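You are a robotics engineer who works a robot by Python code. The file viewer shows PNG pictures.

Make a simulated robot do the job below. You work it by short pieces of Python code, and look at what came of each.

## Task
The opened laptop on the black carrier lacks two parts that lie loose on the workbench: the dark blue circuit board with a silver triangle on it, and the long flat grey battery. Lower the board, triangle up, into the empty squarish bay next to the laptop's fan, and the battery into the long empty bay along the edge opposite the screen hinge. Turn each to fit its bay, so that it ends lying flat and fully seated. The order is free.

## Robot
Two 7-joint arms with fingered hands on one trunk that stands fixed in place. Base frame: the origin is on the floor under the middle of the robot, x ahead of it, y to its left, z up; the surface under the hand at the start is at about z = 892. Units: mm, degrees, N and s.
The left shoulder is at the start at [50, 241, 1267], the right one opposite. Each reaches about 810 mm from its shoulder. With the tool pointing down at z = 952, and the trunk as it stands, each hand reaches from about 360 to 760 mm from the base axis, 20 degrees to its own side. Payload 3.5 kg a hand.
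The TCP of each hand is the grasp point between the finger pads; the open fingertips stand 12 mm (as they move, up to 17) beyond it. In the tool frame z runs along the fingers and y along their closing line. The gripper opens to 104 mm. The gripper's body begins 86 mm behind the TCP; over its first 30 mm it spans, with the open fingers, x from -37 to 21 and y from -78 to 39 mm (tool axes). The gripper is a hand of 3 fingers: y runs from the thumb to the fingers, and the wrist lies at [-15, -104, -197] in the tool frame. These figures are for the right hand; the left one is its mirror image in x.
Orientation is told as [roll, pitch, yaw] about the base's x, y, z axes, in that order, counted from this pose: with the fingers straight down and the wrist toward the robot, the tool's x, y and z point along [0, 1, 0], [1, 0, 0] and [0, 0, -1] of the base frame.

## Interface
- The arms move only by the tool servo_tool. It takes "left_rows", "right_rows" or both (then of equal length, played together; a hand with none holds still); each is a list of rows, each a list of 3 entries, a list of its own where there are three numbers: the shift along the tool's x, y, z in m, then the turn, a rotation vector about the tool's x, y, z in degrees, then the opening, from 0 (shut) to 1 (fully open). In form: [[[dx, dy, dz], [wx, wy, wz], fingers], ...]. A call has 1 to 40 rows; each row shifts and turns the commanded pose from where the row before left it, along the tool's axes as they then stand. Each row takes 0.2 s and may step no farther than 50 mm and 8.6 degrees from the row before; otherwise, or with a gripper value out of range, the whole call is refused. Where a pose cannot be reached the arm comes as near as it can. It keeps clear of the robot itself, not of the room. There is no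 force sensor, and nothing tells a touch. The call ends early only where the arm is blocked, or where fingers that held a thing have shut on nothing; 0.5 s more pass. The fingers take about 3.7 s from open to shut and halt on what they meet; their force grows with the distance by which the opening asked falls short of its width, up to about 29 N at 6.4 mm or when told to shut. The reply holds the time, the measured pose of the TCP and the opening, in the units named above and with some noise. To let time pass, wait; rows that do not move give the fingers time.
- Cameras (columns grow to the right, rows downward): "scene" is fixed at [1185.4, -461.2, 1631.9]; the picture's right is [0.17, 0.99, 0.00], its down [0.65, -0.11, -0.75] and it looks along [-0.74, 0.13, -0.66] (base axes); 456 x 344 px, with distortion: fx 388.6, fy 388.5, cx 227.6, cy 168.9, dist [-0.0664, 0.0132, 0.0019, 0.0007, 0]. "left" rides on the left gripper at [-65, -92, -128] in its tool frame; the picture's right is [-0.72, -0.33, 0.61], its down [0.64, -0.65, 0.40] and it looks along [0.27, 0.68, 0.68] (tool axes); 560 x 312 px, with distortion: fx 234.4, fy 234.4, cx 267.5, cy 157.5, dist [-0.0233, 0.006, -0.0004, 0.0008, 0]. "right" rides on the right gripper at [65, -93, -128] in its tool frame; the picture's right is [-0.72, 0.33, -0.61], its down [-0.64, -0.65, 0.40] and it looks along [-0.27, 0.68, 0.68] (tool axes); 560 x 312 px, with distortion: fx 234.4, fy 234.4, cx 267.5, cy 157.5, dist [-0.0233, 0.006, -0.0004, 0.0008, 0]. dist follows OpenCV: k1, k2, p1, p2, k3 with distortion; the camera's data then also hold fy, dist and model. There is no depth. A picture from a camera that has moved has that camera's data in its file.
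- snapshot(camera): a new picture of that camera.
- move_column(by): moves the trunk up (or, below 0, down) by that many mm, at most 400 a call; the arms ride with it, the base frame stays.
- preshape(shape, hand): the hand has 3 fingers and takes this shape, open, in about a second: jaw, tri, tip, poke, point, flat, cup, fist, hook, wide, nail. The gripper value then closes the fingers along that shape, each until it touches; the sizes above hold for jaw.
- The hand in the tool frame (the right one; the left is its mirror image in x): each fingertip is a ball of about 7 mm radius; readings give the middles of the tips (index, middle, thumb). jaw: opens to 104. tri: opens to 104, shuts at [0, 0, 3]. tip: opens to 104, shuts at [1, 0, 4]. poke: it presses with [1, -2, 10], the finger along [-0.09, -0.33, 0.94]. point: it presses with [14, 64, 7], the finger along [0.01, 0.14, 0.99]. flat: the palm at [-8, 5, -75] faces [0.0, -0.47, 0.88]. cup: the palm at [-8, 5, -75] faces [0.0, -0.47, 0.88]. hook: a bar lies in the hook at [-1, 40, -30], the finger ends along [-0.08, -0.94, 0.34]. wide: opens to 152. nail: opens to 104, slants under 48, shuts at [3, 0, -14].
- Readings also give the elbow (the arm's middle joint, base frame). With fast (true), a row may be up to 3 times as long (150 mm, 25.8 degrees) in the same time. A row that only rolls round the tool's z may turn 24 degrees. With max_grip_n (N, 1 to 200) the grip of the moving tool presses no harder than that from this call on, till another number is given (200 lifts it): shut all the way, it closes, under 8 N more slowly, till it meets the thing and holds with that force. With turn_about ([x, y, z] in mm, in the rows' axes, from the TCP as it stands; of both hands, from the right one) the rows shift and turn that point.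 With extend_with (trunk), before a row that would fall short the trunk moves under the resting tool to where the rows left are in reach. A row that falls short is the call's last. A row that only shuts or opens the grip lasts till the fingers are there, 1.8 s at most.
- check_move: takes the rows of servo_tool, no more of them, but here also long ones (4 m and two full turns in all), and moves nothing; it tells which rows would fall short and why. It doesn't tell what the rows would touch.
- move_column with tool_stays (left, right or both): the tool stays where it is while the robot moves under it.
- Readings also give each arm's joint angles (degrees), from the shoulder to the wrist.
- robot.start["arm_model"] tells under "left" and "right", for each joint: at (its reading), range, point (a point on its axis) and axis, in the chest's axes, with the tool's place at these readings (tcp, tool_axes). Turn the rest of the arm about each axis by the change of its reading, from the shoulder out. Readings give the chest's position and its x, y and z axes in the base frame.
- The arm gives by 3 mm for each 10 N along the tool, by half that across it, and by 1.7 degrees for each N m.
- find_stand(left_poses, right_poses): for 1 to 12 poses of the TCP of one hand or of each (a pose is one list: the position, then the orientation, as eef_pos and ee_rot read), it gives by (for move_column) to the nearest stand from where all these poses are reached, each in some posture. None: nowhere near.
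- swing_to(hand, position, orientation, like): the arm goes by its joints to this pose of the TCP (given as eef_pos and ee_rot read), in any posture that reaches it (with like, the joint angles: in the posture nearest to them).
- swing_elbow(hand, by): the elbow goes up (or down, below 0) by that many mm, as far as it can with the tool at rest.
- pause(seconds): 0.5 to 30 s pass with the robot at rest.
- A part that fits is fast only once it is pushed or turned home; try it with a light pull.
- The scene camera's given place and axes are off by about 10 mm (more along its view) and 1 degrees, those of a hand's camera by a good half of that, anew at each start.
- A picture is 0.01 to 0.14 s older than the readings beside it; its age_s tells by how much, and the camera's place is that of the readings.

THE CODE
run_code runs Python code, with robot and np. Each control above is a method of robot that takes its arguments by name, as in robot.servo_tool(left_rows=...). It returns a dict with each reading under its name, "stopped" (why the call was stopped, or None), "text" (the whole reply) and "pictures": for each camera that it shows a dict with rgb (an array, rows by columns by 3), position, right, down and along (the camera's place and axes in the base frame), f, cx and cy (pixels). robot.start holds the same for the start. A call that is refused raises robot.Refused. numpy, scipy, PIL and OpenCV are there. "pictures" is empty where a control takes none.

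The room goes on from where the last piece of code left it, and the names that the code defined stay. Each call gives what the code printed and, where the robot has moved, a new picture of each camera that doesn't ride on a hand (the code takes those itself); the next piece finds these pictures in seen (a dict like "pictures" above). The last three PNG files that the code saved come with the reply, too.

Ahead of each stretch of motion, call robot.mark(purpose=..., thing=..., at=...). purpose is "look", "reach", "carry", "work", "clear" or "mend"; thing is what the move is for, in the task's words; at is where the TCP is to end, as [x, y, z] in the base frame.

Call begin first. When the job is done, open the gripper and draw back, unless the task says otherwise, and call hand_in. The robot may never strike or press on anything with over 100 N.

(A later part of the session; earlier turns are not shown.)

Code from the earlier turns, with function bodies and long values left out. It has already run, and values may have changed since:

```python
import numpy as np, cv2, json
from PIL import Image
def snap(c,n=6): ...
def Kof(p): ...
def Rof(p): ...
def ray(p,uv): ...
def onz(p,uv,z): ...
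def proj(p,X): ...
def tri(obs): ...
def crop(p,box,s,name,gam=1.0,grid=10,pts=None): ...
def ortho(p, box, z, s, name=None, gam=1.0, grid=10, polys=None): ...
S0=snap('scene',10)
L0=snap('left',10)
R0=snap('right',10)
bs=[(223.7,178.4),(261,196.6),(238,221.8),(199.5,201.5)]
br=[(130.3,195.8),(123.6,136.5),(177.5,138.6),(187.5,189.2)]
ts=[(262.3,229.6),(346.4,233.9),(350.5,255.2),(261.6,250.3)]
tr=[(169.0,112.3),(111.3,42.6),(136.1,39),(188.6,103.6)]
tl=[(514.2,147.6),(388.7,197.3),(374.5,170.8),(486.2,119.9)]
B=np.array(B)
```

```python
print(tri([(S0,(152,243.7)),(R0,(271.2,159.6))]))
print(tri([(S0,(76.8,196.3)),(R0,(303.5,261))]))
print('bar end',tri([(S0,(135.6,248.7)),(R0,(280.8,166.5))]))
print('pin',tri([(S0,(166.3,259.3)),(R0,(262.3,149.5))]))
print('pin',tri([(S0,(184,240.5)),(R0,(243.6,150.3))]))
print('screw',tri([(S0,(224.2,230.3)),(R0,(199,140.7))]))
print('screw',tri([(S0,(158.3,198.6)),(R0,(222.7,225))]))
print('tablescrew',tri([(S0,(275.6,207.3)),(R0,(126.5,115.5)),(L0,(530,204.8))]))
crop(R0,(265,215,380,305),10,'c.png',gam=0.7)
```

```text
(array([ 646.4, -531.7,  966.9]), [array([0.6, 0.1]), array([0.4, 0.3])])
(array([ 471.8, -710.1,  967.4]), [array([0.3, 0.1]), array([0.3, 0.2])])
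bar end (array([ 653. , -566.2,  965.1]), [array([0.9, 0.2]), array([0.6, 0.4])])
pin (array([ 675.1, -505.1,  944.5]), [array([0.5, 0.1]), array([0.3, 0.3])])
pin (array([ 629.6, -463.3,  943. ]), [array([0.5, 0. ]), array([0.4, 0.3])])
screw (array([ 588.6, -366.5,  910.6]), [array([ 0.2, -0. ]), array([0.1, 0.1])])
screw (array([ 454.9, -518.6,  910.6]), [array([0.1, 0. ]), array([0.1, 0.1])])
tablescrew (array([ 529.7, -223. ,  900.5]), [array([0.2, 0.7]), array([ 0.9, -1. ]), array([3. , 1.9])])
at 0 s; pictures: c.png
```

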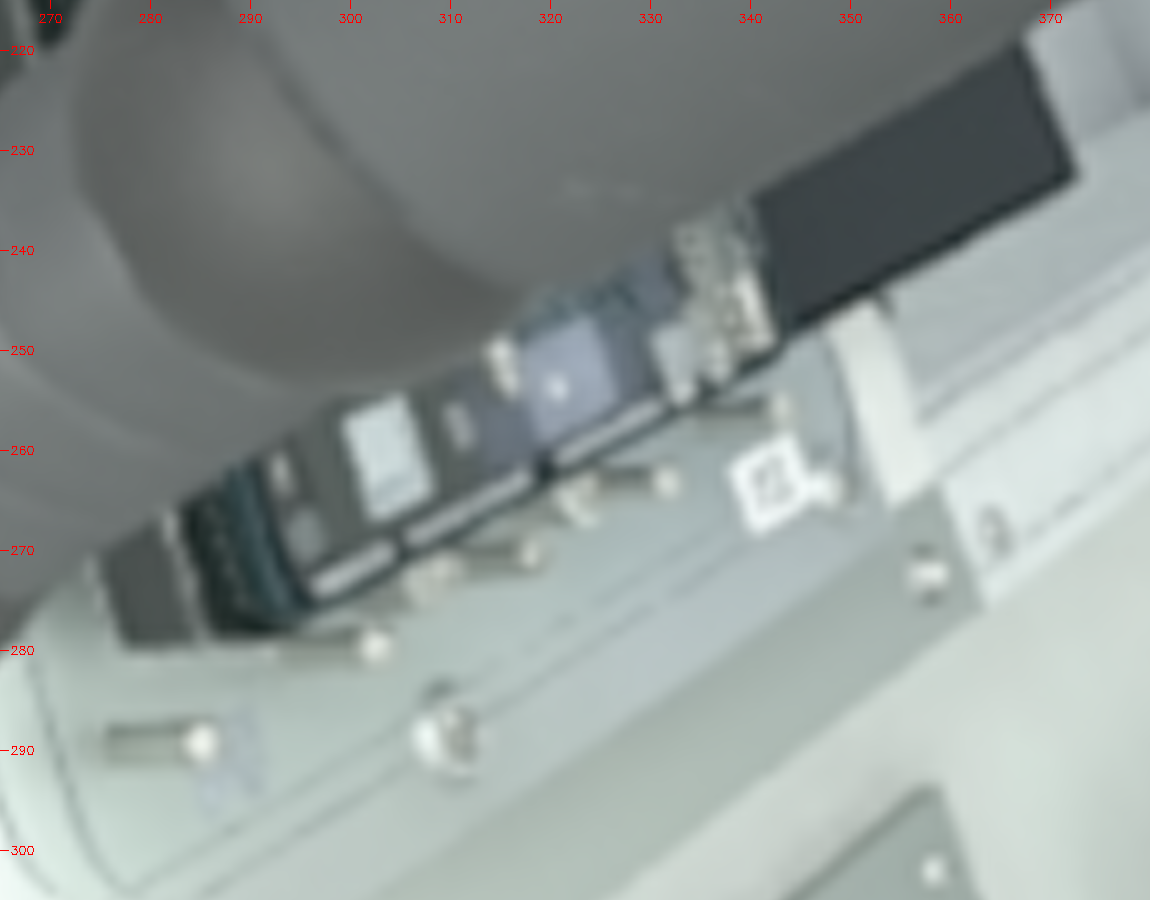

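```python
def projv(p,X):
    Xc=(X-p['position'])@Rof(p).T
    a=Xc[:,0]/Xc[:,2];b=Xc[:,1]/Xc[:,2];r2=a*a+b*b;k1,k2,p1,p2,k3=p['dist']
    f=1+k1*r2+k2*r2**2
    u=(a*f+2*p1*a*b+p2*(r2+2*a*a))*p['f']+p['cx'];v=(b*f+p1*(r2+2*b*b)+2*p2*a*b)*p['fy']+p['cy']
    u[Xc[:,2]<=0]=-99
    return u,v
def frame(yaw):
    c,s=np.cos(np.radians(yaw)),np.sin(np.radians(yaw))
    return np.array([s,-c,0]),np.array([c,s,0])   # a (right), b (ahead)
def rortho(p,cen,yaw,box,z,s,name=None,gam=1.0,grid=10,polys=None,lo=0,hi=255):
    a0,a1,b0,b1=box;ea,eb=frame(yaw)
    W=int((a1-a0)*s);H=int((b1-b0)*s)
    aa,bb=np.meshgrid(a0+np.arange(W)/s,b1-np.arange(H)/s)
    X=np.array([cen[0],cen[1],z])+aa.reshape(-1,1)*ea+bb.reshape(-1,1)*eb
    u,v=projv(p,X)
    o=cv2.remap((np.asarray(p['rgb'],np.float32)-lo)/(hi-lo),u.reshape(H,W).astype(np.float32),v.reshape(H,W).astype(np.float32),cv2.INTER_CUBIC)
    o=(np.clip(o,0,1)**gam*255).astype(np.uint8).copy()
    if grid:
        for a in range(int(np.ceil(a0/grid))*grid,int(a1),grid):
            c=int((a-a0)*s);cv2.line(o,(c,0),(c,8),(255,0,0),1);cv2.putText(o,str(a),(c-14,22),0,0.38,(255,0,0),1)
        for b in range(int(np.ceil(b0/grid))*grid,int(b1),grid):
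            c=int((b1-b)*s);cv2.line(o,(0,c),(8,c),(255,0,0),1);cv2.putText(o,str(b),(10,c+4),0,0.38,(255,0,0),1)
    if polys is not None:
        for q in polys:
            q=np.array(q,float);pp=np.c_[(q[:,0]-a0)*s,(b1-q[:,1])*s]
            cv2.polylines(o,[np.round(pp*8).astype(np.int32)],True,(255,60,0),1,cv2.LINE_AA,3)
    if name: Image.fromarray(o).save(name)
    return o
rortho(S0,(559,-621),-44.4,(-170,170,-60,200),963,4,'a.png',gam=0.8,grid=20)
rortho(R0,(480,-333),-44.4,(-80,80,-70,70),902.5,6,'b.png',gam=0.8,grid=10)
rortho(S0,(480,-333),-44.4,(-80,80,-70,70),902.5,6,'c.png',gam=0.8,grid=10)
for nm,ps in dict(batt=[[655,-185,905,0,0,-14]],bbay=[[559,-621,970,0,0,-44]],board=[[460,-343,905,0,0,-44]],bay=[[670,-635,970,0,0,-44]],bayhi=[[670,-635,1050,0,0,-44]],
   all=[[655,-185,905,0,0,-14],[559,-621,970,0,0,-44],[460,-343,905,0,0,-44],[670,-635,970,0,0,-44],[670,-635,1030,0,0,-44]]).items():
    try: print(nm,robot.find_stand(right_poses=ps)['text'])
    except Exception as e: print(nm,e)
```

```text
batt by: -200.0
bbay by: -200.0
board by: 0.0
bay by: None
bayhi by: None
all by: None
at 0 s; pictures: scene, a.png, b.png, c.png
```

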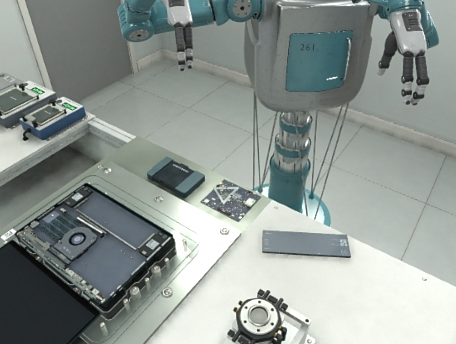

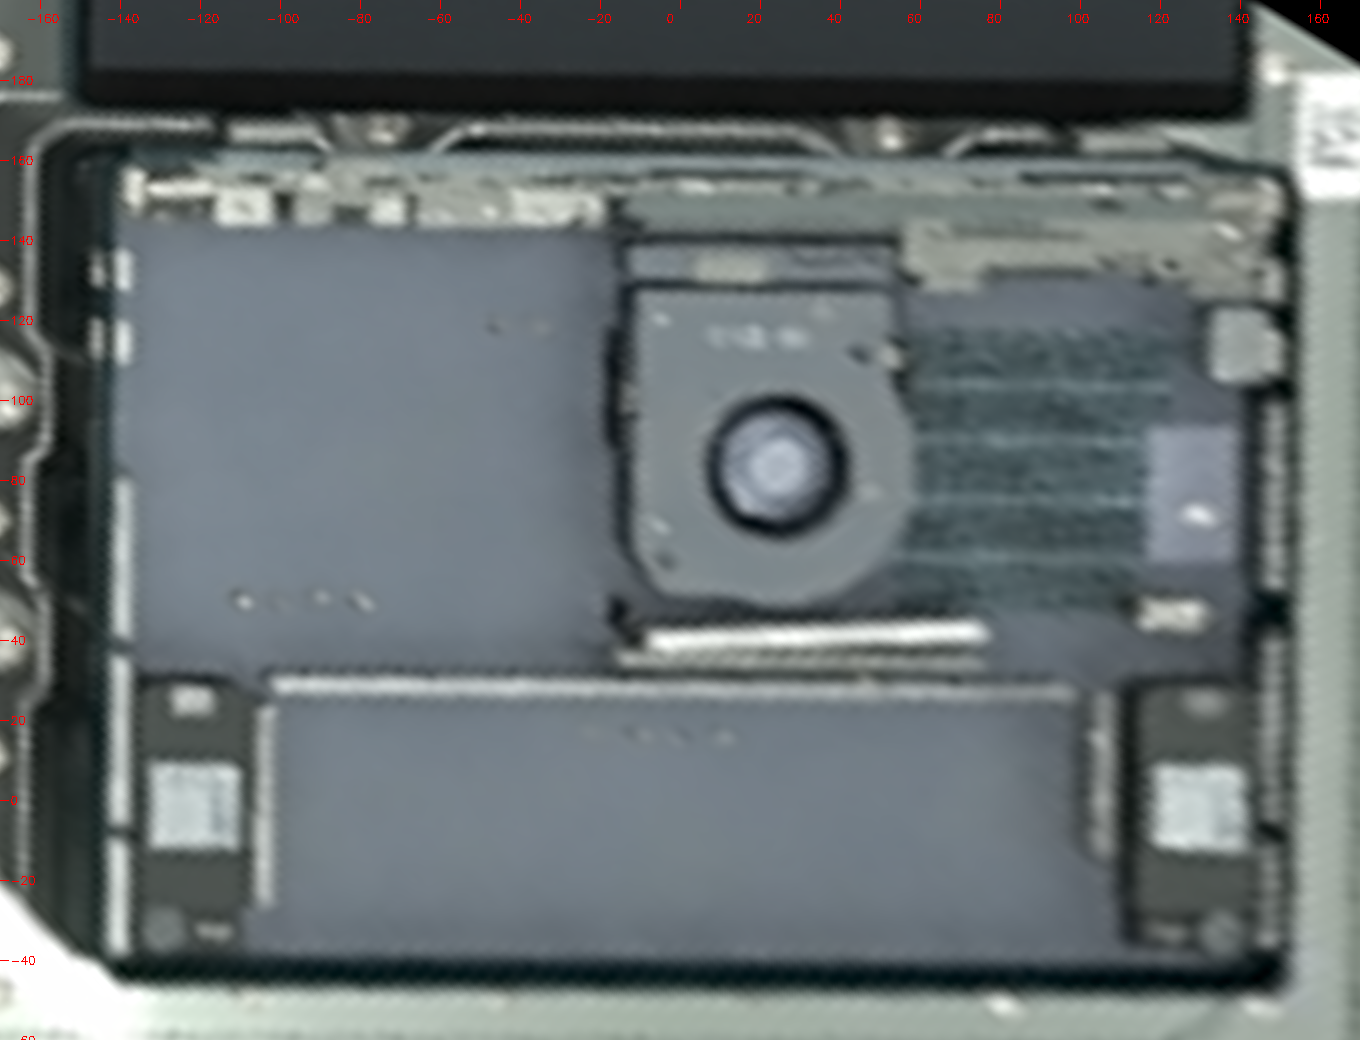

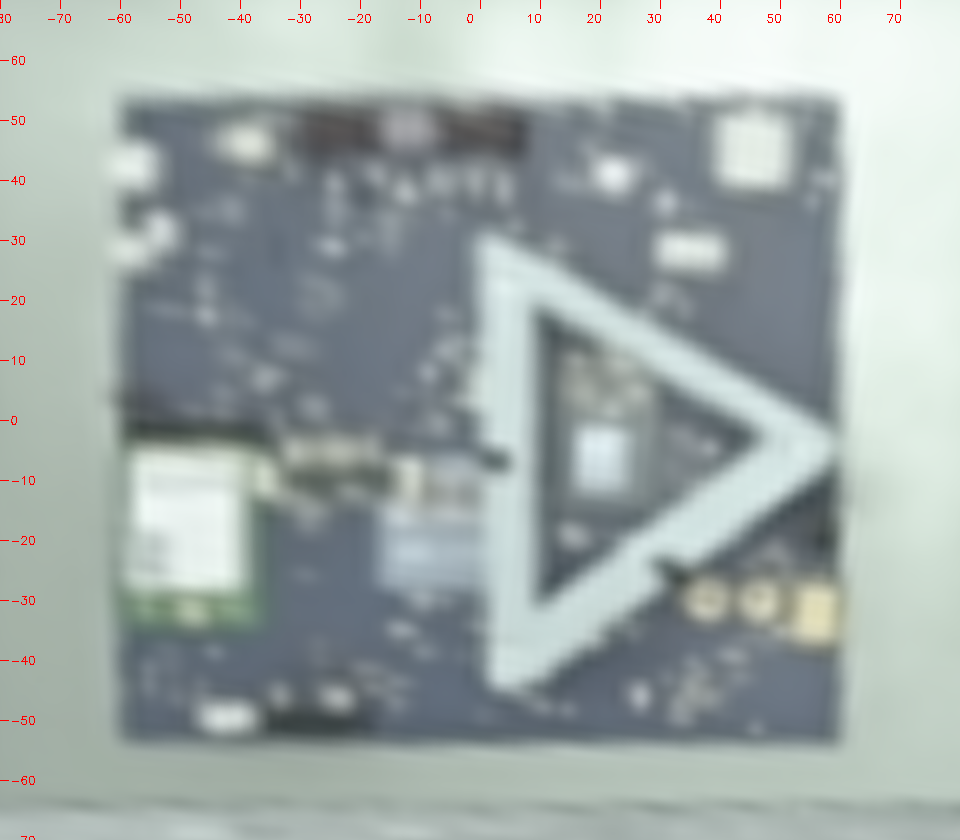

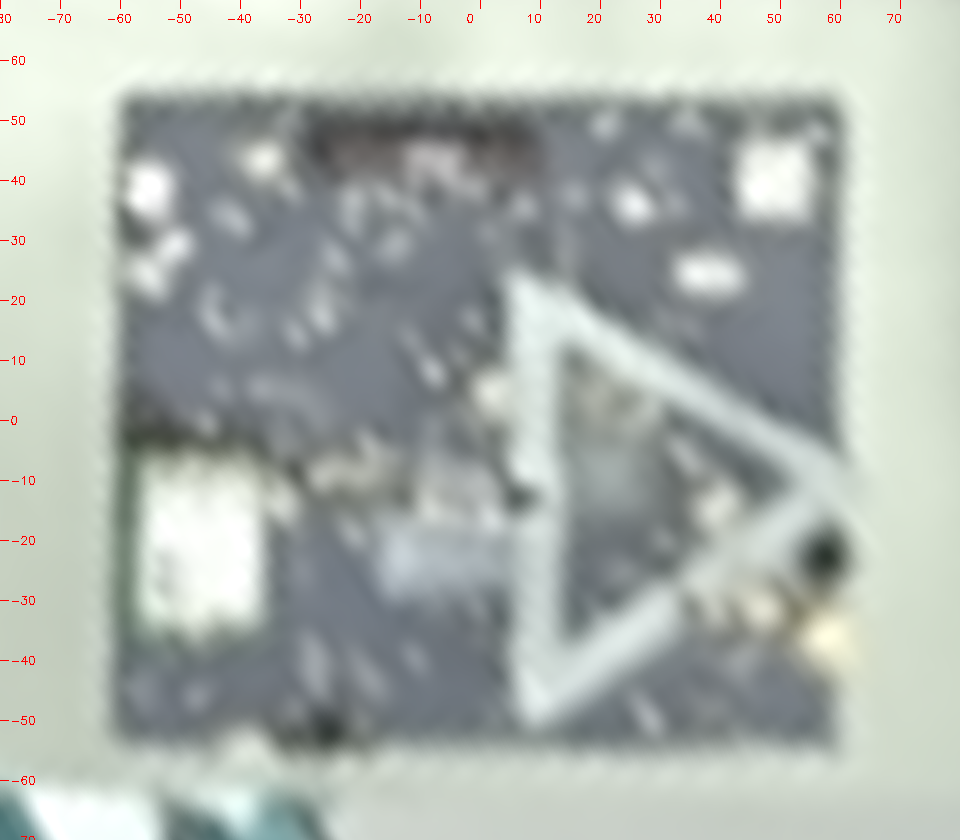

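```python
from scipy.spatial.transform import Rotation as Rot
R00=np.array([[0,1,0],[1,0,0],[0,0,-1.]]).T
def Rtool(rpy): return Rot.from_euler('xyz',rpy,degrees=True).as_matrix()@R00
def rpyof(R): return Rot.from_matrix(R@R00.T).as_euler('xyz',degrees=True)
def fs(ps):
    try: return robot.find_stand(right_poses=[[float(x) for x in p] for p in ps])['by']
    except Exception as e: return str(e)
import time
t=time.time()
d=np.array([625,-386])/np.hypot(625,386)
for r in [560,600,620,640,660,680,700,720,735,760]:
    xy=np.array([50,-241])+d*r
    print(r,[fs([[*xy,965,0,pt,-44]]) for pt in [0,-10,-20,-30]],time.time()-t)
st=robot.start
p0=np.array(st['right_eef_pos']);Rc=Rtool(st['right_ee_rot'])
def longrow(p0,Rc,p1,R1,g=1): return [list(map(float,Rc.T@(np.array(p1)-p0)/1000)),list(map(float,Rot.from_matrix(Rc.T@R1).as_rotvec(degrees=True))),g]
for tgt,rp in [((675,-627,965),(0,0,-44)),((559,-621,965),(0,0,-44)),((655,-185,905),(0,0,-14))]:
    print(robot.check_move(right_rows=[longrow(p0,Rc,tgt,Rtool(rp))])['text'])
```

```text
560 [0.0, 0.0, 0.0, 0.0] 0.43485021591186523
600 [-200.0, -100.0, 0.0, 0.0] 0.8660063743591309
620 [-200.0, -100.0, -100.0, 0.0] 1.3137855529785156
640 [-200.0, -200.0, -100.0, -100.0] 1.7357285022735596
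660 [-200.0, -300.0, -200.0, -100.0] 2.1709325313568115
680 [-300.0, -300.0, -200.0, -200.0] 2.6227867603302
700 [-300.0, -300.0, -300.0, -200.0] 3.0601396560668945
720 [None, -300.0, -300.0, -300.0] 3.504253387451172
735 [None, -300.0, -300.0, -300.0] 3.9331023693084717
760 [None, None, -300.0, -300.0] 4.360981702804565
right hand would fall short: row 1 (row 1: the arm is stretched; short by 62.0 mm and 5.0 degrees; the last pose is in reach with the trunk moved by -200.0 mm; with extend_with the robot looks for a place from which the rows are in reach)
right fingertips at the last pose, as now bent (base frame): [[721.0, -663.0, 963.0], [710.0, -676.0, 962.0], [633.0, -586.0, 964.0]]
every row is in reach
right fingertips at the last pose, as now bent (base frame): [[605.0, -657.0, 963.0], [594.0, -670.0, 962.0], [517.0, -580.0, 964.0]]
right hand would fall short: row 1 (row 1: joint 1, 2 at its end (1 is at the shoulder); short by 116.0 mm and 4.0 degrees; another posture of the arm reaches the last pose; with extend_with the robot looks for a place from which the rows are in reach)
right fingertips at the last pose, as now bent (base frame): [[714.0, -194.0, 903.0], [711.0, -210.0, 902.0], [599.0, -171.0, 904.0]]
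at 0 s; pictures: scene
```

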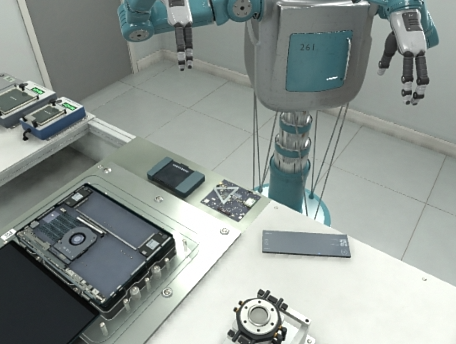

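```python
for yaw in [45.6,20,-11,-75,-100,-120,-134.4]:
    print(yaw,robot.check_move(right_rows=[longrow(p0,Rc,(666,-628,968),Rtool((0,0,yaw)))])['text'].split('\n')[0][:260])
# fit the shoulder's place for each stand from find_stand's borders
Wt=np.array([-15,-104,-197.])
def border(by,dirv,c0):
    lo,hi=430,800
    yaw=np.degrees(np.arctan2(dirv[1],dirv[0]));R=Rtool((0,0,yaw))
    def ok(r):
        w=c0+dirv*r;b=fs([[*(w-R@Wt),0,0,yaw]]);return b is not None and 0>=b>=by
    if not ok(lo): return None
    for i in range(7):
        m=(lo+hi)/2
        if ok(m): lo=m
        else: hi=m
    w=c0+dirv*lo
    return w,fs([[*(w-R@Wt),0,0,yaw]])
for by in [-200,-300,-400]:
    pts=[]
    for az,el in [(0,-15),(-30,-15),(0,-30),(-30,-35),(0,-45),(-50,-30)]:
        dv=np.array([np.cos(np.radians(az))*np.cos(np.radians(el)),np.sin(np.radians(az))*np.cos(np.radians(el)),np.sin(np.radians(el))])
        pts.append(border(by,dv,np.array([50,-241,1267.])))
    print(by,pts)
```

```text
45.6 right hand would fall short: row 1 (row 1: joint 1, 5 at its end (1 is at the shoulder); short by 164.0 mm and 16.0 degrees; no clear posture reaches the last pose from here; with extend_with the robot looks for a place from which the rows are in reach)
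20 right hand would fall short: row 1 (row 1: joint 1, 5 at its end (1 is at the shoulder); short by 133.0 mm and 6.0 degrees; no clear posture reaches the last pose from here; with extend_with the robot looks for a place from which the rows are in reach)
-11 right hand would fall short: row 1 (row 1: the arm is stretched; short by 73.0 mm and 2.0 degrees; no clear posture reaches the last pose from here; with extend_with the robot looks for a place from which the rows are in reach)
-75 right hand would fall short: row 1 (row 1: joint 1, 2 at its end (1 is at the shoulder); short by 92.0 mm and 15.0 degrees; no clear posture reaches the last pose from here; with extend_with the robot looks for a place from which the rows are in reach)
-100 right hand would fall short: row 1 (row 1: the arm is stretched; short by 88.0 mm and 19.0 degrees; no clear posture reaches the last pose from here; with extend_with the robot looks for a place from which the rows are in reach)
-120 right hand would fall short: row 1 (row 1: joint 1, 2 at its end (1 is at the shoulder); short by 127.0 mm and 32.0 degrees; no clear posture reaches the last pose from here; with extend_with the robot looks for a place from which the rows are in reach)
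-134.4 right hand would fall short: row 1 (row 1: joint 1, 2 at its end (1 is at the shoulder); short by 139.0 mm and 39.0 degrees; no clear posture reaches the last pose from here; with extend_with the robot looks for a place from which the rows are in reach)
-200 [(array([ 579.8, -241. , 1125. ]), -200.0), (array([ 499.2, -500.3, 1128. ]), -200.0), (array([ 575.1, -241. ,  963.8]), -200.0), (array([ 484.2, -491.7,  915.9]), -200.0), (array([ 509.4, -241. ,  807.6]), -200.0), (array([ 371.4, -624.1,  978.3]), -200.0)]
-300 [(array([ 694.3, -241. , 1094.4]), -300.0), (array([ 591.1, -553.4, 1099.6]), -300.0), (array([ 705.3, -241. ,  888.7]), -300.0), (array([ 592.9, -554.5,  828. ]), -300.0), (array([ 613.6, -241. ,  703.4]), -300.0), (array([ 443.8, -710.4,  913.2]), -300.0)]
-400 [(array([ 694.3, -241. , 1094.4]), -300.0), (array([ 591.1, -553.4, 1099.6]), -300.0), (array([ 705.3, -241. ,  888.7]), -300.0), (array([ 592.9, -554.5,  828. ]), -300.0), (array([ 613.6, -241. ,  703.4]), -300.0), (array([ 443.8, -710.4,  913.2]), -300.0)]
at 0 s; pictures: scene
```

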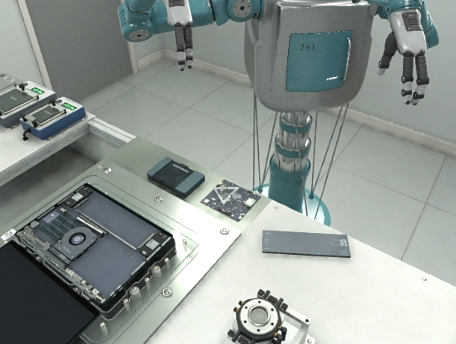

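```python
from scipy.spatial.transform import Slerp
from scipy.interpolate import PchipInterpolator
CMD={'p':np.array(st['right_eef_pos'],float),'R':Rtool([0,0,0]),'g':1.0}
def mkrows(wps,g=None,step=40,astep=7,start=None,nmin=1,ease=True):
    s=start or CMD
    ps=[s['p']]+[np.array(w[0],float) for w in wps]
    Rs=[s['R']]+[(Rtool(w[1]) if np.shape(w[1])==(3,) else np.array(w[1])) for w in wps]
    L=[0]
    for i in range(1,len(ps)):
        L.append(L[-1]+max(np.linalg.norm(ps[i]-ps[i-1])/step,np.degrees(Rot.from_matrix(Rs[i-1].T@Rs[i]).magnitude())/astep,1e-6))
    L=np.array(L);n=max(nmin,int(np.ceil(L[-1]))+(1 if ease and L[-1]>1.5 else 0))
    w=np.ones(n)
    if ease and n>=3: w[0]=w[-1]=0.5
    tt=np.minimum(np.cumsum(w)/w.sum()*L[-1],L[-1])
    f=PchipInterpolator(L,np.array(ps));sl=Slerp(L,Rot.from_matrix(Rs))
    g1=s['g'] if g is None else g
    rows=[];p=s['p'];R=s['R']
    for t in tt:
        q=f(t);Q=sl(t).as_matrix()
        rows.append(longrow(p,R,q,Q,float(g1)));p=q;R=Q
    return rows,{'p':p,'R':R,'g':g1}
LOG=[]
def show(r):
    print('t',r['time'],'stopped',r['stopped'],'| pos',r['right_eef_pos'],'rot',r['right_ee_rot'],'w',r['right_gripper_width'],'\n tips',r['right_fingertips'],'\n q',r['right_joint angles'],'elbow',r['right_elbow'],'chest',r['chest position'])
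def go(wps,g=None,step=40,astep=7,nmin=1,**kw):
    rows,e=mkrows(wps,g,step,astep,nmin=nmin)
    r=robot.servo_tool(right_rows=rows,**kw);CMD.update(e);LOG.append(r);show(r)
    print(' cmd',e['p'],rpyof(e['R']))
    return r
def chk(wps,start=None):
    rows,e=mkrows(wps,start=start);print(len(rows),robot.check_move(right_rows=rows)['text'][:400])
chk([((470,-375,1040),(0,0,-8)),((650,-186,965),(0,0,-13.7)),((655,-185,905),(0,0,-13.7))])
chk([((500,-390,1040),(0,0,-8)),((650,-186,965),(0,0,-13.7)),((655,-185,905),(0,0,-13.7))])
chk([((470,-345,1080),(0,0,-8)),((650,-186,965),(0,0,-13.7)),((655,-185,905),(0,0,-13.7))])
print(robot.snapshot(camera='right').keys())
```

```text
16 every row is in reach
right fingertips at the last pose, as now bent (base frame): [[713.0, -192.0, 903.0], [710.0, -209.0, 902.0], [598.0, -171.0, 904.0]]
16 every row is in reach
right fingertips at the last pose, as now bent (base frame): [[713.0, -192.0, 903.0], [710.0, -209.0, 902.0], [598.0, -171.0, 904.0]]
15 every row is in reach
right fingertips at the last pose, as now bent (base frame): [[713.0, -193.0, 903.0], [710.0, -209.0, 902.0], [598.0, -171.0, 903.0]]
dict_keys(['stopped', 'text', 'taken', 'pictures'])
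at 0 s; pictures: scene
```

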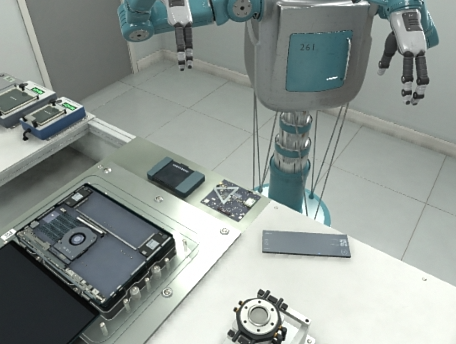

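```python
Rt0=Rtool(st['right_ee_rot'])
camT=Rt0.T@(R0['position']-np.array(st['right_eef_pos'])); camR=Rof(R0)@Rt0
print(camT,np.round(camR,4).tolist())
def fakecam(pos,rpy):
    R=Rtool(rpy) if np.shape(rpy)==(3,) else rpy;p=dict(R0);p['position']=np.array(pos)+R@camT;M=camR@R.T;p['right'],p['down'],p['along']=M;return p
bc=np.array([[398.8,-337.7,900],[484.5,-251.7,900],[560.6,-327.7,900],[476.2,-413.6,900]])
print(proj(fakecam((450,-370,1030),(0,0,-8)),bc))
robot.mark(purpose='reach',thing='the long flat grey battery',at=[655,-185,905])
r=go([((450,-370,1030),(0,0,-8))],g=0.8)
def shot(r,n=8):
    p=snap('right',n);p['tcp']=np.array(r['right_eef_pos']);p['rpy']=np.array(r['right_ee_rot']);p['tips']=np.array(r['right_fingertips']);p['cmd']=dict(CMD);return p
R1=shot(r);S1=snap('scene')
crop(R1,(0,0,560,312),3,'a.png',grid=20)
print([robot.snapshot(camera='right')['pictures']['right']['position'] for i in range(4)])
```

```text
[  65.2  -91.2 -128.6] [[-0.7187, 0.3253, -0.6145], [-0.6405, -0.6537, 0.4031], [-0.2706, 0.6833, 0.6782]]
[[137.8 274.4]
 [105.1 154.2]
 [199.9 143.9]
 [232.2 231.1]]
t 2.1 stopped None | pos [450.4, -367.7, 1030.3] rot [0.0, 0.2, -8.1] w 83.8 
 tips [[5.2, 49.2, 4.1], [-11.4, 49.1, 3.9], [-0.4, -49.8, 3.2]] 
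 q [-34.0, 108.9, 22.3, 123.7, 54.7, -48.8, 72.0] elbow [137.4, -522.5, 1335.2] chest [29.2, 0.0, 1270.0]
 cmd [ 450. -370. 1030.] [ 0.  0. -8.]
[array([ 369.1, -291. , 1159.2]), array([ 369.1, -291. , 1159.2]), array([ 369.1, -291. , 1159.2]), array([ 369.1, -291. , 1159.2])]
at 2 s; pictures: scene, a.png
```

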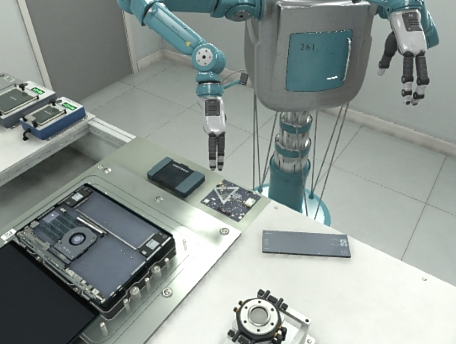

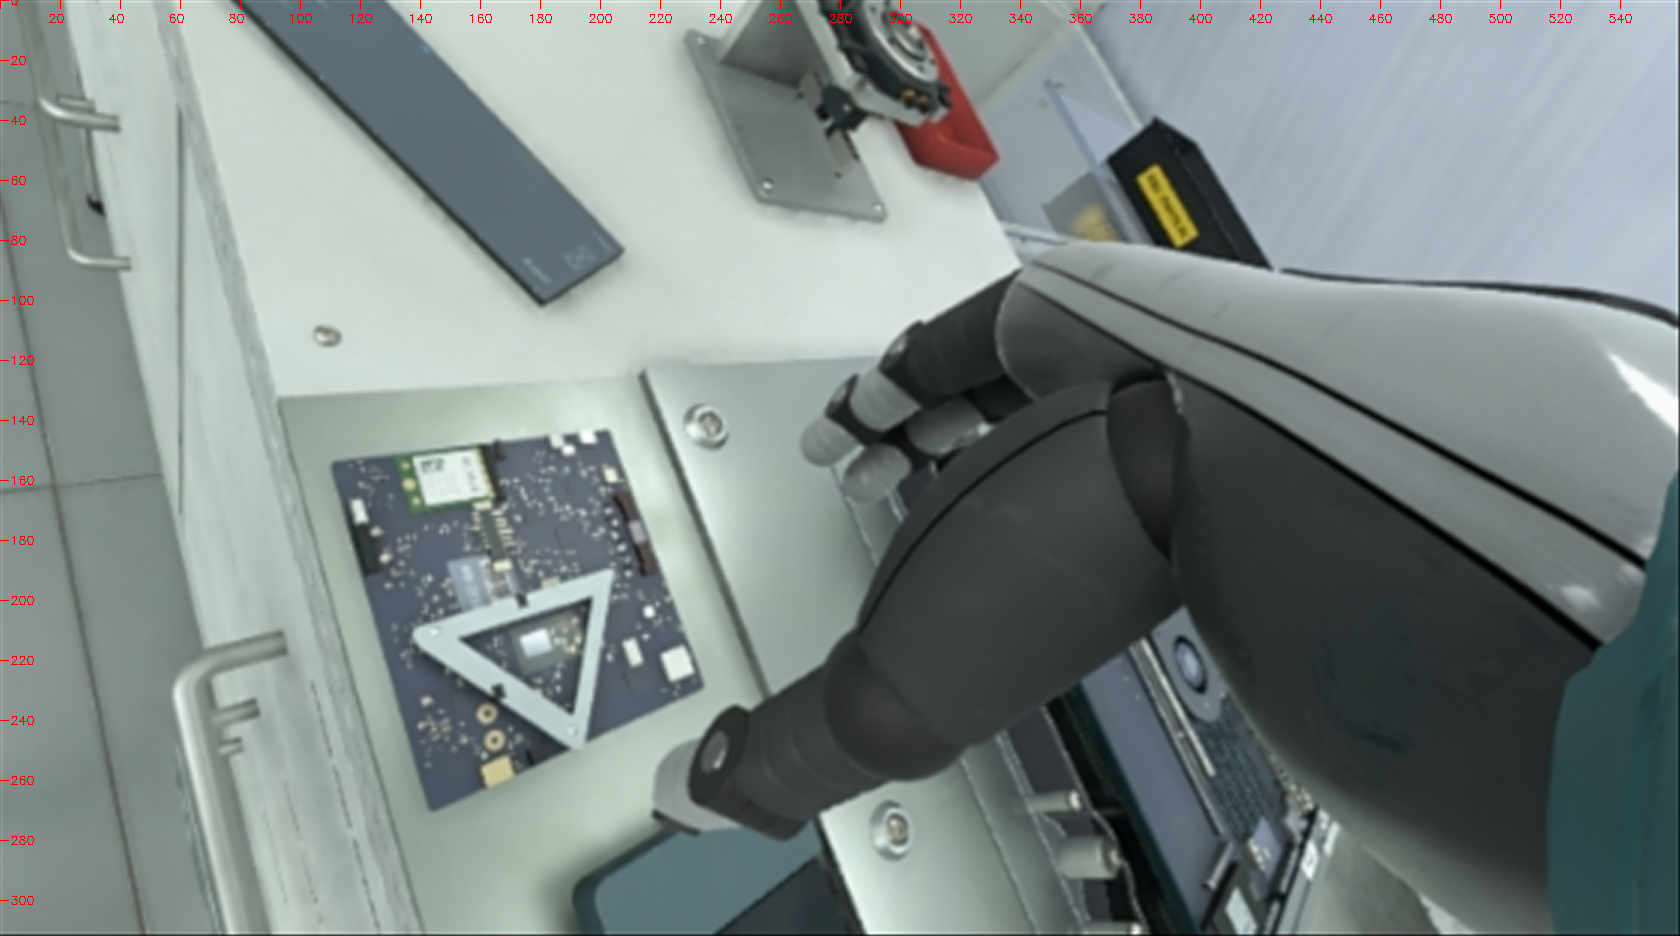

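```python
crop(R1,(100,135,245,280),9,'a.png',grid=10)
crop(R1,(130,180,215,255),16,'b.png',grid=10,gam=2.0)
crop(S1,(195,130,250,185),18,'c.png',grid=10)
for p in (R0,R1):
    R=Rof(p).T@camR
    print(p['position']-R@np.array([65,-93,-128]),np.round(rpyof(R),2).tolist(),p['right'].tolist(),p['position'].tolist())
chk([((650,-186,965),(0,0,-13.7)),((655,-185,905),(0,0,-13.7))])
```

```text
[ 330.8 -423.8 1240.9] [-0.0, 0.0, 0.1] [0.3266, -0.7181999999999998, 0.6144999999999999] [237.7, -359.0, 1368.8999999999999]
[ 451.6 -368.3 1030.8] [0.05, 0.21, -8.09] [0.22310000000000002, -0.7582, 0.6127000000000001] [369.09999999999997, -291.0, 1159.2]
10 right hand would fall short: row 5, 6, 7, 8, 9, 10 (row 5: joint 1, 2 at its end (1 is at the shoulder); short by 16.0 mm and 0.0 degrees; another posture of the arm reaches the last pose; with extend_with the robot looks for a place from which the rows are in reach)
right fingertips at the last pose, as now bent (base frame): [[704.0, -190.0, 902.0], [700.0, -207.0, 902.0], [607.0, -173.0, 903.0]
at 2 s; pictures: scene, a.png, b.png, c.png
```

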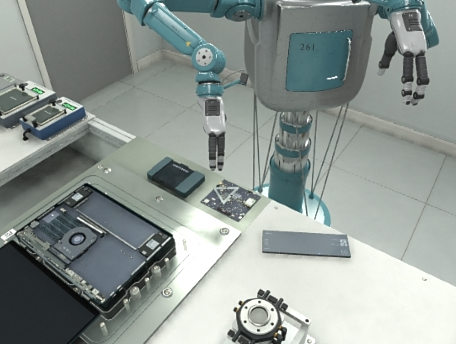

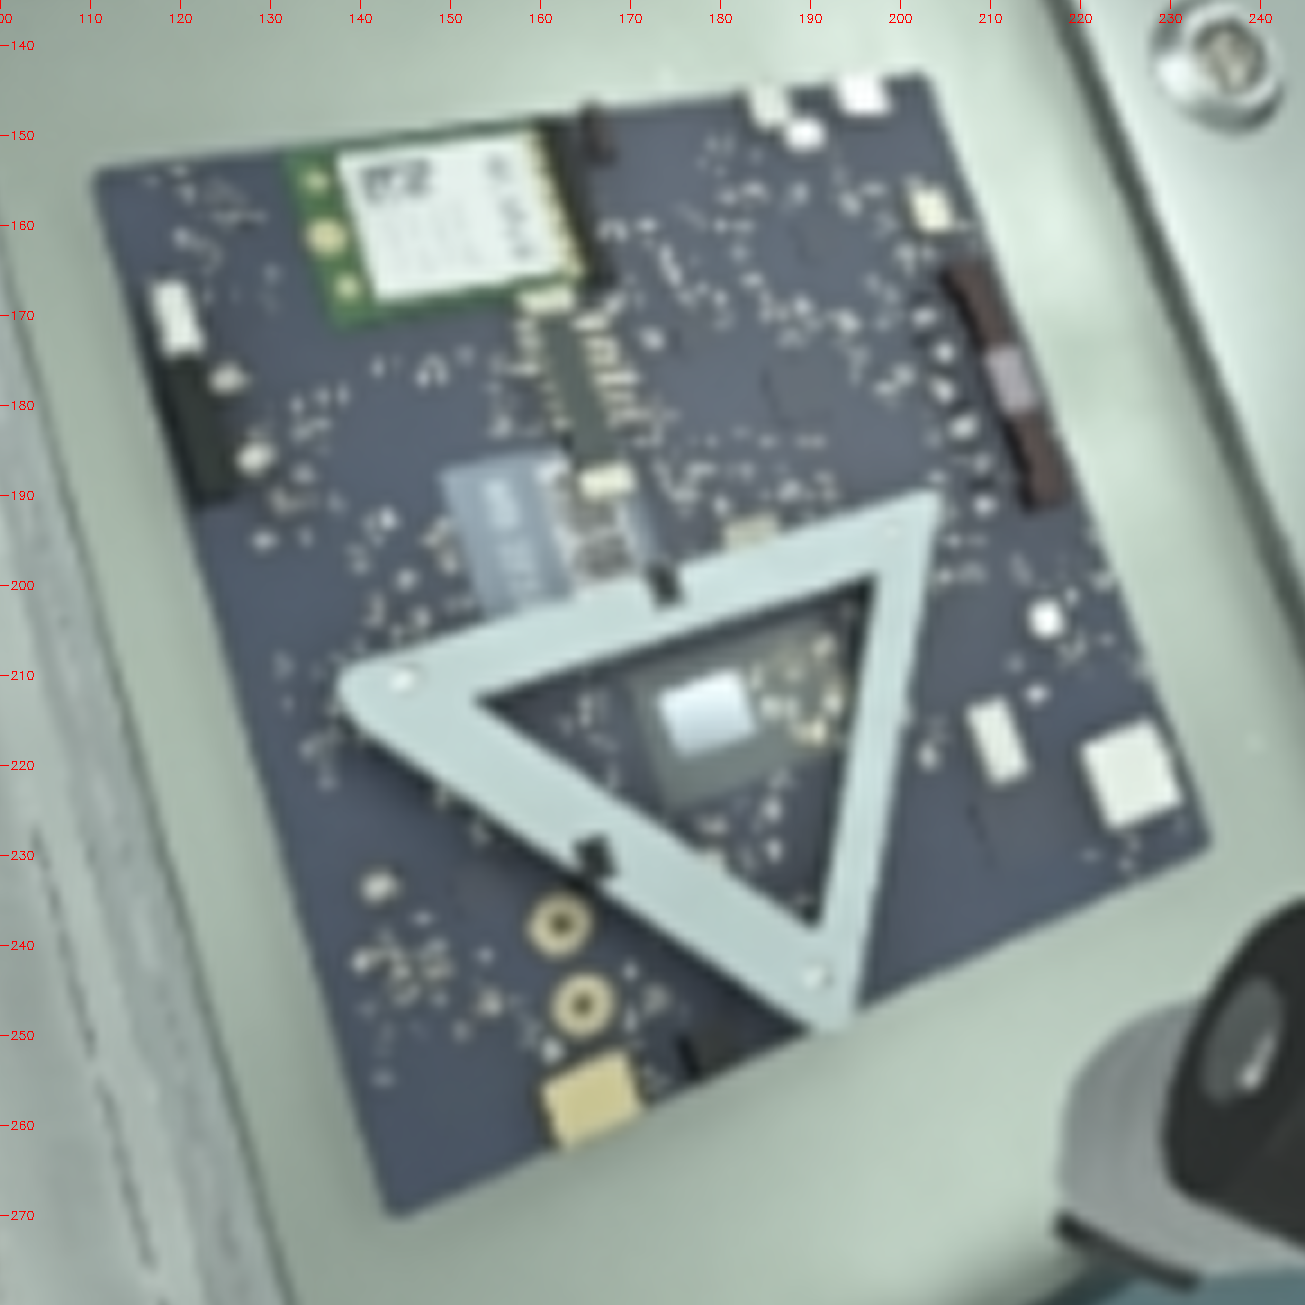

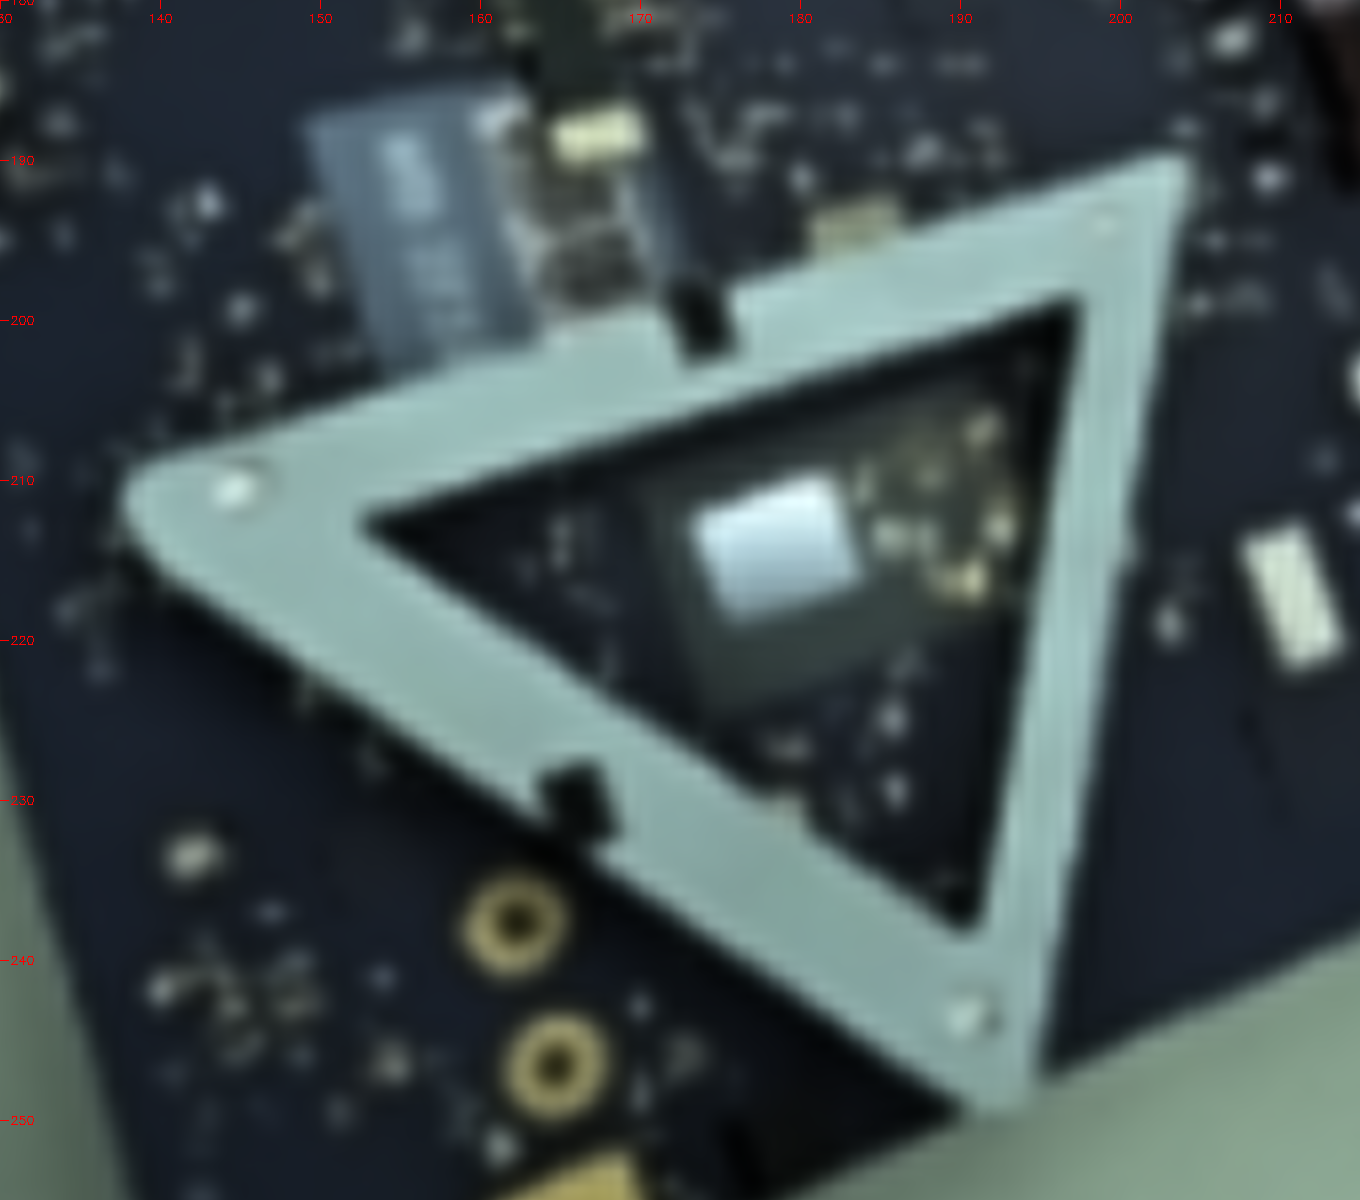

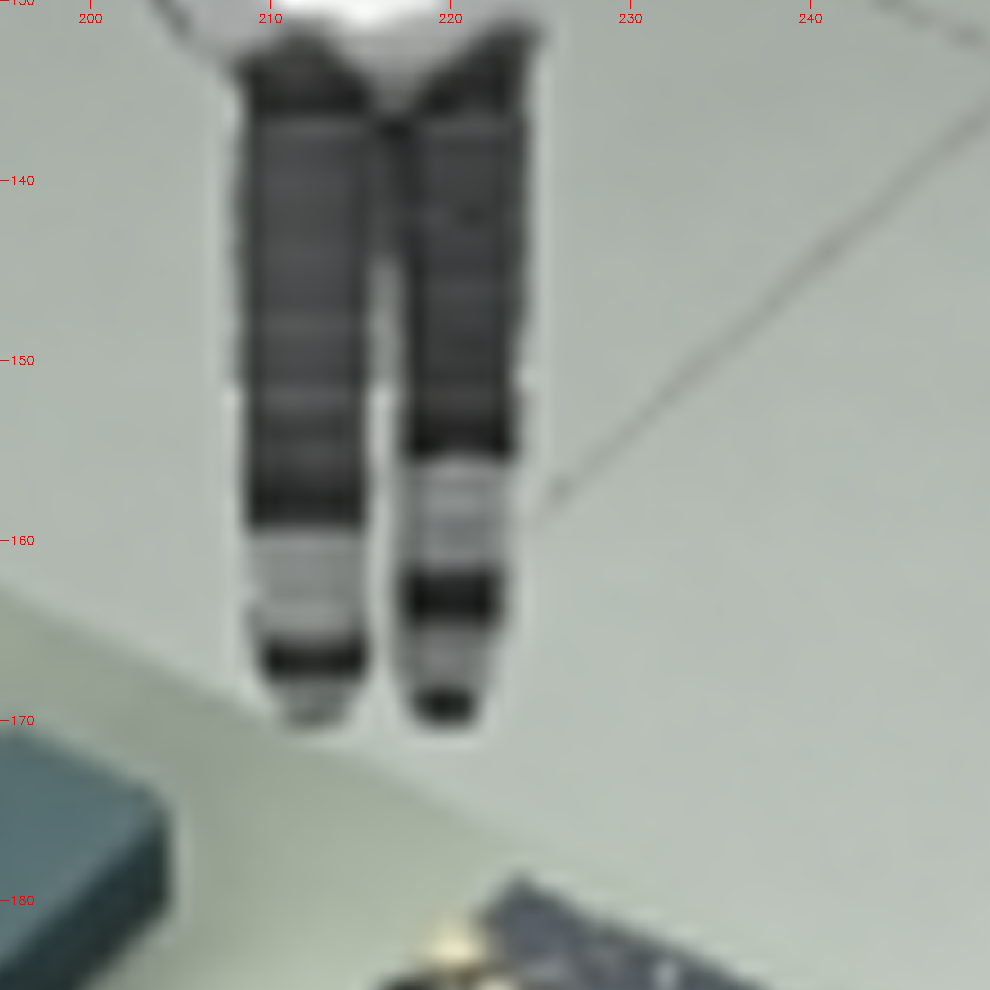

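```python
from scipy.optimize import least_squares
AM=st['arm_model']['right']
def fk(q,chest=None):
    cp,ca=chest or CH
    R=np.eye(3);t=np.zeros(3);pts=[]
    for i in range(7):
        pt=np.array(AM['point'][i]);ax=np.array(AM['axis'][i]);ax=ax/np.linalg.norm(ax)
        pts.append(R@pt+t)
        Q=Rot.from_rotvec(ax*np.radians(q[i]-AM['at'][i])).as_matrix()
        t=t+R@(pt-Q@pt);R=R@Q
    C=np.array(ca).T
    return cp+C@(R@np.array(AM['tcp'])+t),C@R@np.array(AM['tool_axes']).T,cp+np.array(pts)@C.T
CH=(np.array(r['chest position']),r['chest axes'])
q0=np.array(r['right_joint angles']);print(fk(q0)[0],rpyof(fk(q0)[1]))
lim=np.array(AM['range'])
def ik(pos,R,seed,ez=None,chest=None):
    def f(q):
        p,Q,pts=fk(q,chest)
        e=[*(p-pos),*(Rot.from_matrix(Q.T@R).as_rotvec()*300)]
        e+= [0.1*(pts[3][2]-ez)] if ez is not None else []
        return np.r_[e,0.002*(q-seed)]
    s=least_squares(f,np.clip(seed,lim[:,0]+1,lim[:,1]-1),bounds=(lim[:,0],lim[:,1]))
    return s.x,np.linalg.norm(s.fun[:6]),fk(s.x,chest)[2][3]
for ez in [1200,1170,1140,1110]:
    q,e,el=ik(np.array([645,-190,985.]),Rtool((0,0,-13.7)),np.array([50,20,30,50,0,-60,0.]),ez)
    print(q,round(e,2),el)
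    print('   ',[np.round(fk(q0+(q-q0)*s)[0]).tolist() for s in (0.2,0.4,0.6,0.8)],rpyof(fk((q+q0)/2)[1]))
```

```text
[ 449.7 -367.9 1031.1] [ 0.   0.3 -8.1]
[ 79.7  27.4 -81.2  72.5  43.8 -69.5  64.8] 0.0 [ 321.6 -354.  1200. ]
    [[447.0, -480.0, 1010.0], [456.0, -484.0, 943.0], [507.0, -396.0, 895.0], [577.0, -279.0, 908.0]] [ 14.3   9.8 -38.1]
[ 72.3  25.5 -67.8  72.5  36.  -74.3  58.8] 0.0 [ 315.4 -346.5 1170. ]
    [[452.0, -485.0, 1017.0], [459.0, -501.0, 954.0], [508.0, -424.0, 902.0], [580.0, -302.0, 910.0]] [ 11.5   6.3 -38.6]
[ 65.   21.8 -53.8  72.5  27.1 -78.6  51.6] 0.0 [ 308.2 -331.  1140. ]
    [[457.0, -491.0, 1025.0], [462.0, -518.0, 965.0], [509.0, -450.0, 909.0], [582.0, -323.0, 912.0]] [  8.9   2.7 -38.8]
[ 58.1  15.5 -38.3  72.5  15.9 -82.2  42.3] 0.0 [ 299.6 -303.7 1110. ]
    [[462.0, -497.0, 1034.0], [466.0, -537.0, 978.0], [510.0, -476.0, 917.0], [584.0, -345.0, 913.0]] [  6.4  -1.5 -39. ]
at 2 s; pictures: none, as the robot has not moved
```

```python
for tgt in [(480,-345,1040),(520,-310,1040),(560,-270,1060),(645,-190,1060)]:
  for ez in [1170,1120,1070]:
    q,e,el=ik(np.array(tgt,float),Rtool((0,0,-12)),np.array([30,40,0,90,30,-80,40.]),ez)
    path=np.array([fk(q0+(q-q0)*s)[0] for s in np.linspace(0,1,21)])
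    print(tgt,q,round(e,2),el,'min',path.min(0),'mid',path[10],rpyof(fk((q+q0)/2)[1]))
```

```text
(480, -345, 1040) [ 44.1  64.2 -35.4 119.8  45.8 -83.4  53.3] 0.0 [ 160.2 -504.7 1170. ] min [ 433.6 -447.6 1024.6] mid [ 434.2 -445.6 1032. ] [ -0.2  -1.2 -22.3]
(480, -345, 1040) [ 33.9  53.9 -19.  119.8  40.  -91.8  44.3] 0.0 [ 163.1 -478.8 1120. ] min [ 434.6 -454.6 1024. ] mid [ 435.  -453.1 1033.1] [ -1.7  -2.4 -22.1]
(480, -345, 1040) [  29.4   40.5   -6.6  119.8   31.2 -100.4   32.3] 0.0 [ 171.8 -433.9 1070. ] min [ 435.5 -467.  1022.8] mid [ 435.5 -466.  1034.9] [ -3.5  -4.4 -22.2]
(520, -310, 1040) [ 57.   56.2 -48.  112.1  43.5 -84.8  55.3] 0.0 [ 207.8 -479.1 1170. ] min [ 438.2 -460.2 1007.5] mid [ 443.4 -453.  1016.9] [  2.5  -0.2 -26.4]
(520, -310, 1040) [ 45.2  47.  -29.8 112.1  36.1 -92.9  45.7] 0.0 [ 208.3 -451.3 1120. ] min [ 440.5 -468.9 1007.9] mid [ 444.4 -463.9 1019.5] [  0.1  -2.  -26. ]
(520, -310, 1040) [  38.    33.4  -14.1  112.1   25.  -100.9   32.1] 0.0 [ 212.7 -400.8 1070. ] min [ 442.9 -482.5 1006.8] mid [ 445.8 -479.3 1022.2] [ -2.4  -4.7 -25.7]
(560, -270, 1060) [ 64.7  45.3 -50.9 103.   41.3 -89.2  54. ] 0.0 [ 255.6 -439.3 1170. ] min [ 444.  -474.1  998.5] mid [ 456.9 -459.9 1006.9] [  5.    0.8 -30.3]
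(560, -270, 1060) [ 53.6  35.9 -32.6 103.   30.8 -97.2  43. ] 0.0 [ 256.1 -404.6 1120. ] min [ 447.3 -486.8  999.4] mid [ 457.6 -477.  1010.8] [  1.9  -2.  -30.1]
(560, -270, 1060) [  45.7   19.   -12.9  103.    13.  -104.6   24.5] 0.0 [ 258.7 -332.8 1070. ] min [ 449.7 -508.7  998.9] mid [ 460.2 -502.5 1017. ] [ -1.9  -6.9 -29.8]
(645, -190, 1060) [ 71.1  22.1 -50.2  75.5  31.  -86.7  47.1] 0.0 [ 320.3 -333.2 1170. ] min [ 449.7 -517.9  947.6] mid [ 488.9 -490.3  963.7] [  9.3   2.2 -38. ]
(645, -190, 1060) [ 60.2   7.6 -22.5  75.5   7.2 -93.   28.9] 0.0 [ 311.7 -269.6 1120. ] min [ 449.7 -550.8  953.8] mid [ 491.5 -535.1  981.4] [  4.7  -5.8 -39.1]
(645, -190, 1060) [ 57.   -5.3  -4.1  75.6 -11.1 -92.5  14.6] 0.44 [ 304.2 -210.7 1107.6] min [ 449.7 -578.3  958.3] mid [ 493.4 -569.  1000. ] [  2.8 -12.7 -40.7]
at 2 s; pictures: none, as the robot has not moved
```

```python
r=robot.swing_to(hand='right',position=[520,-310,1040],orientation=[0,0,-12],like=[50,51,-38,112,40,-89,50])
show(r);CMD.update(p=np.array([520,-310,1040.]),R=Rtool((0,0,-12)))
R2=shot(r);S2=snap('scene')
crop(R2,(0,0,560,312),3,'a.png',grid=20)
chk([((645,-188,965),(0,0,-13.7)),((655,-185,900),(0,0,-13.7))])
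```

```text
t 5.2 stopped None | pos [520.2, -310.4, 1039.6] rot [0.0, -0.1, -12.0] w 83.9 
 tips [[5.2, 49.2, 4.1], [-11.4, 49.1, 3.9], [-0.4, -49.8, 3.2]] 
 q [49.3, 51.1, -36.4, 112.4, 39.4, -90.1, 49.8] elbow [207.8, -463.0, 1139.0] chest [29.6, 1.2, 1267.8]
8 every row is in reach
right fingertips at the last pose, as now bent (base frame): [[704.0, -191.0, 896.0], [700.0, -207.0, 896.0], [606.0, -173.0, 897.0]]
at 5 s; pictures: scene, a.png
```

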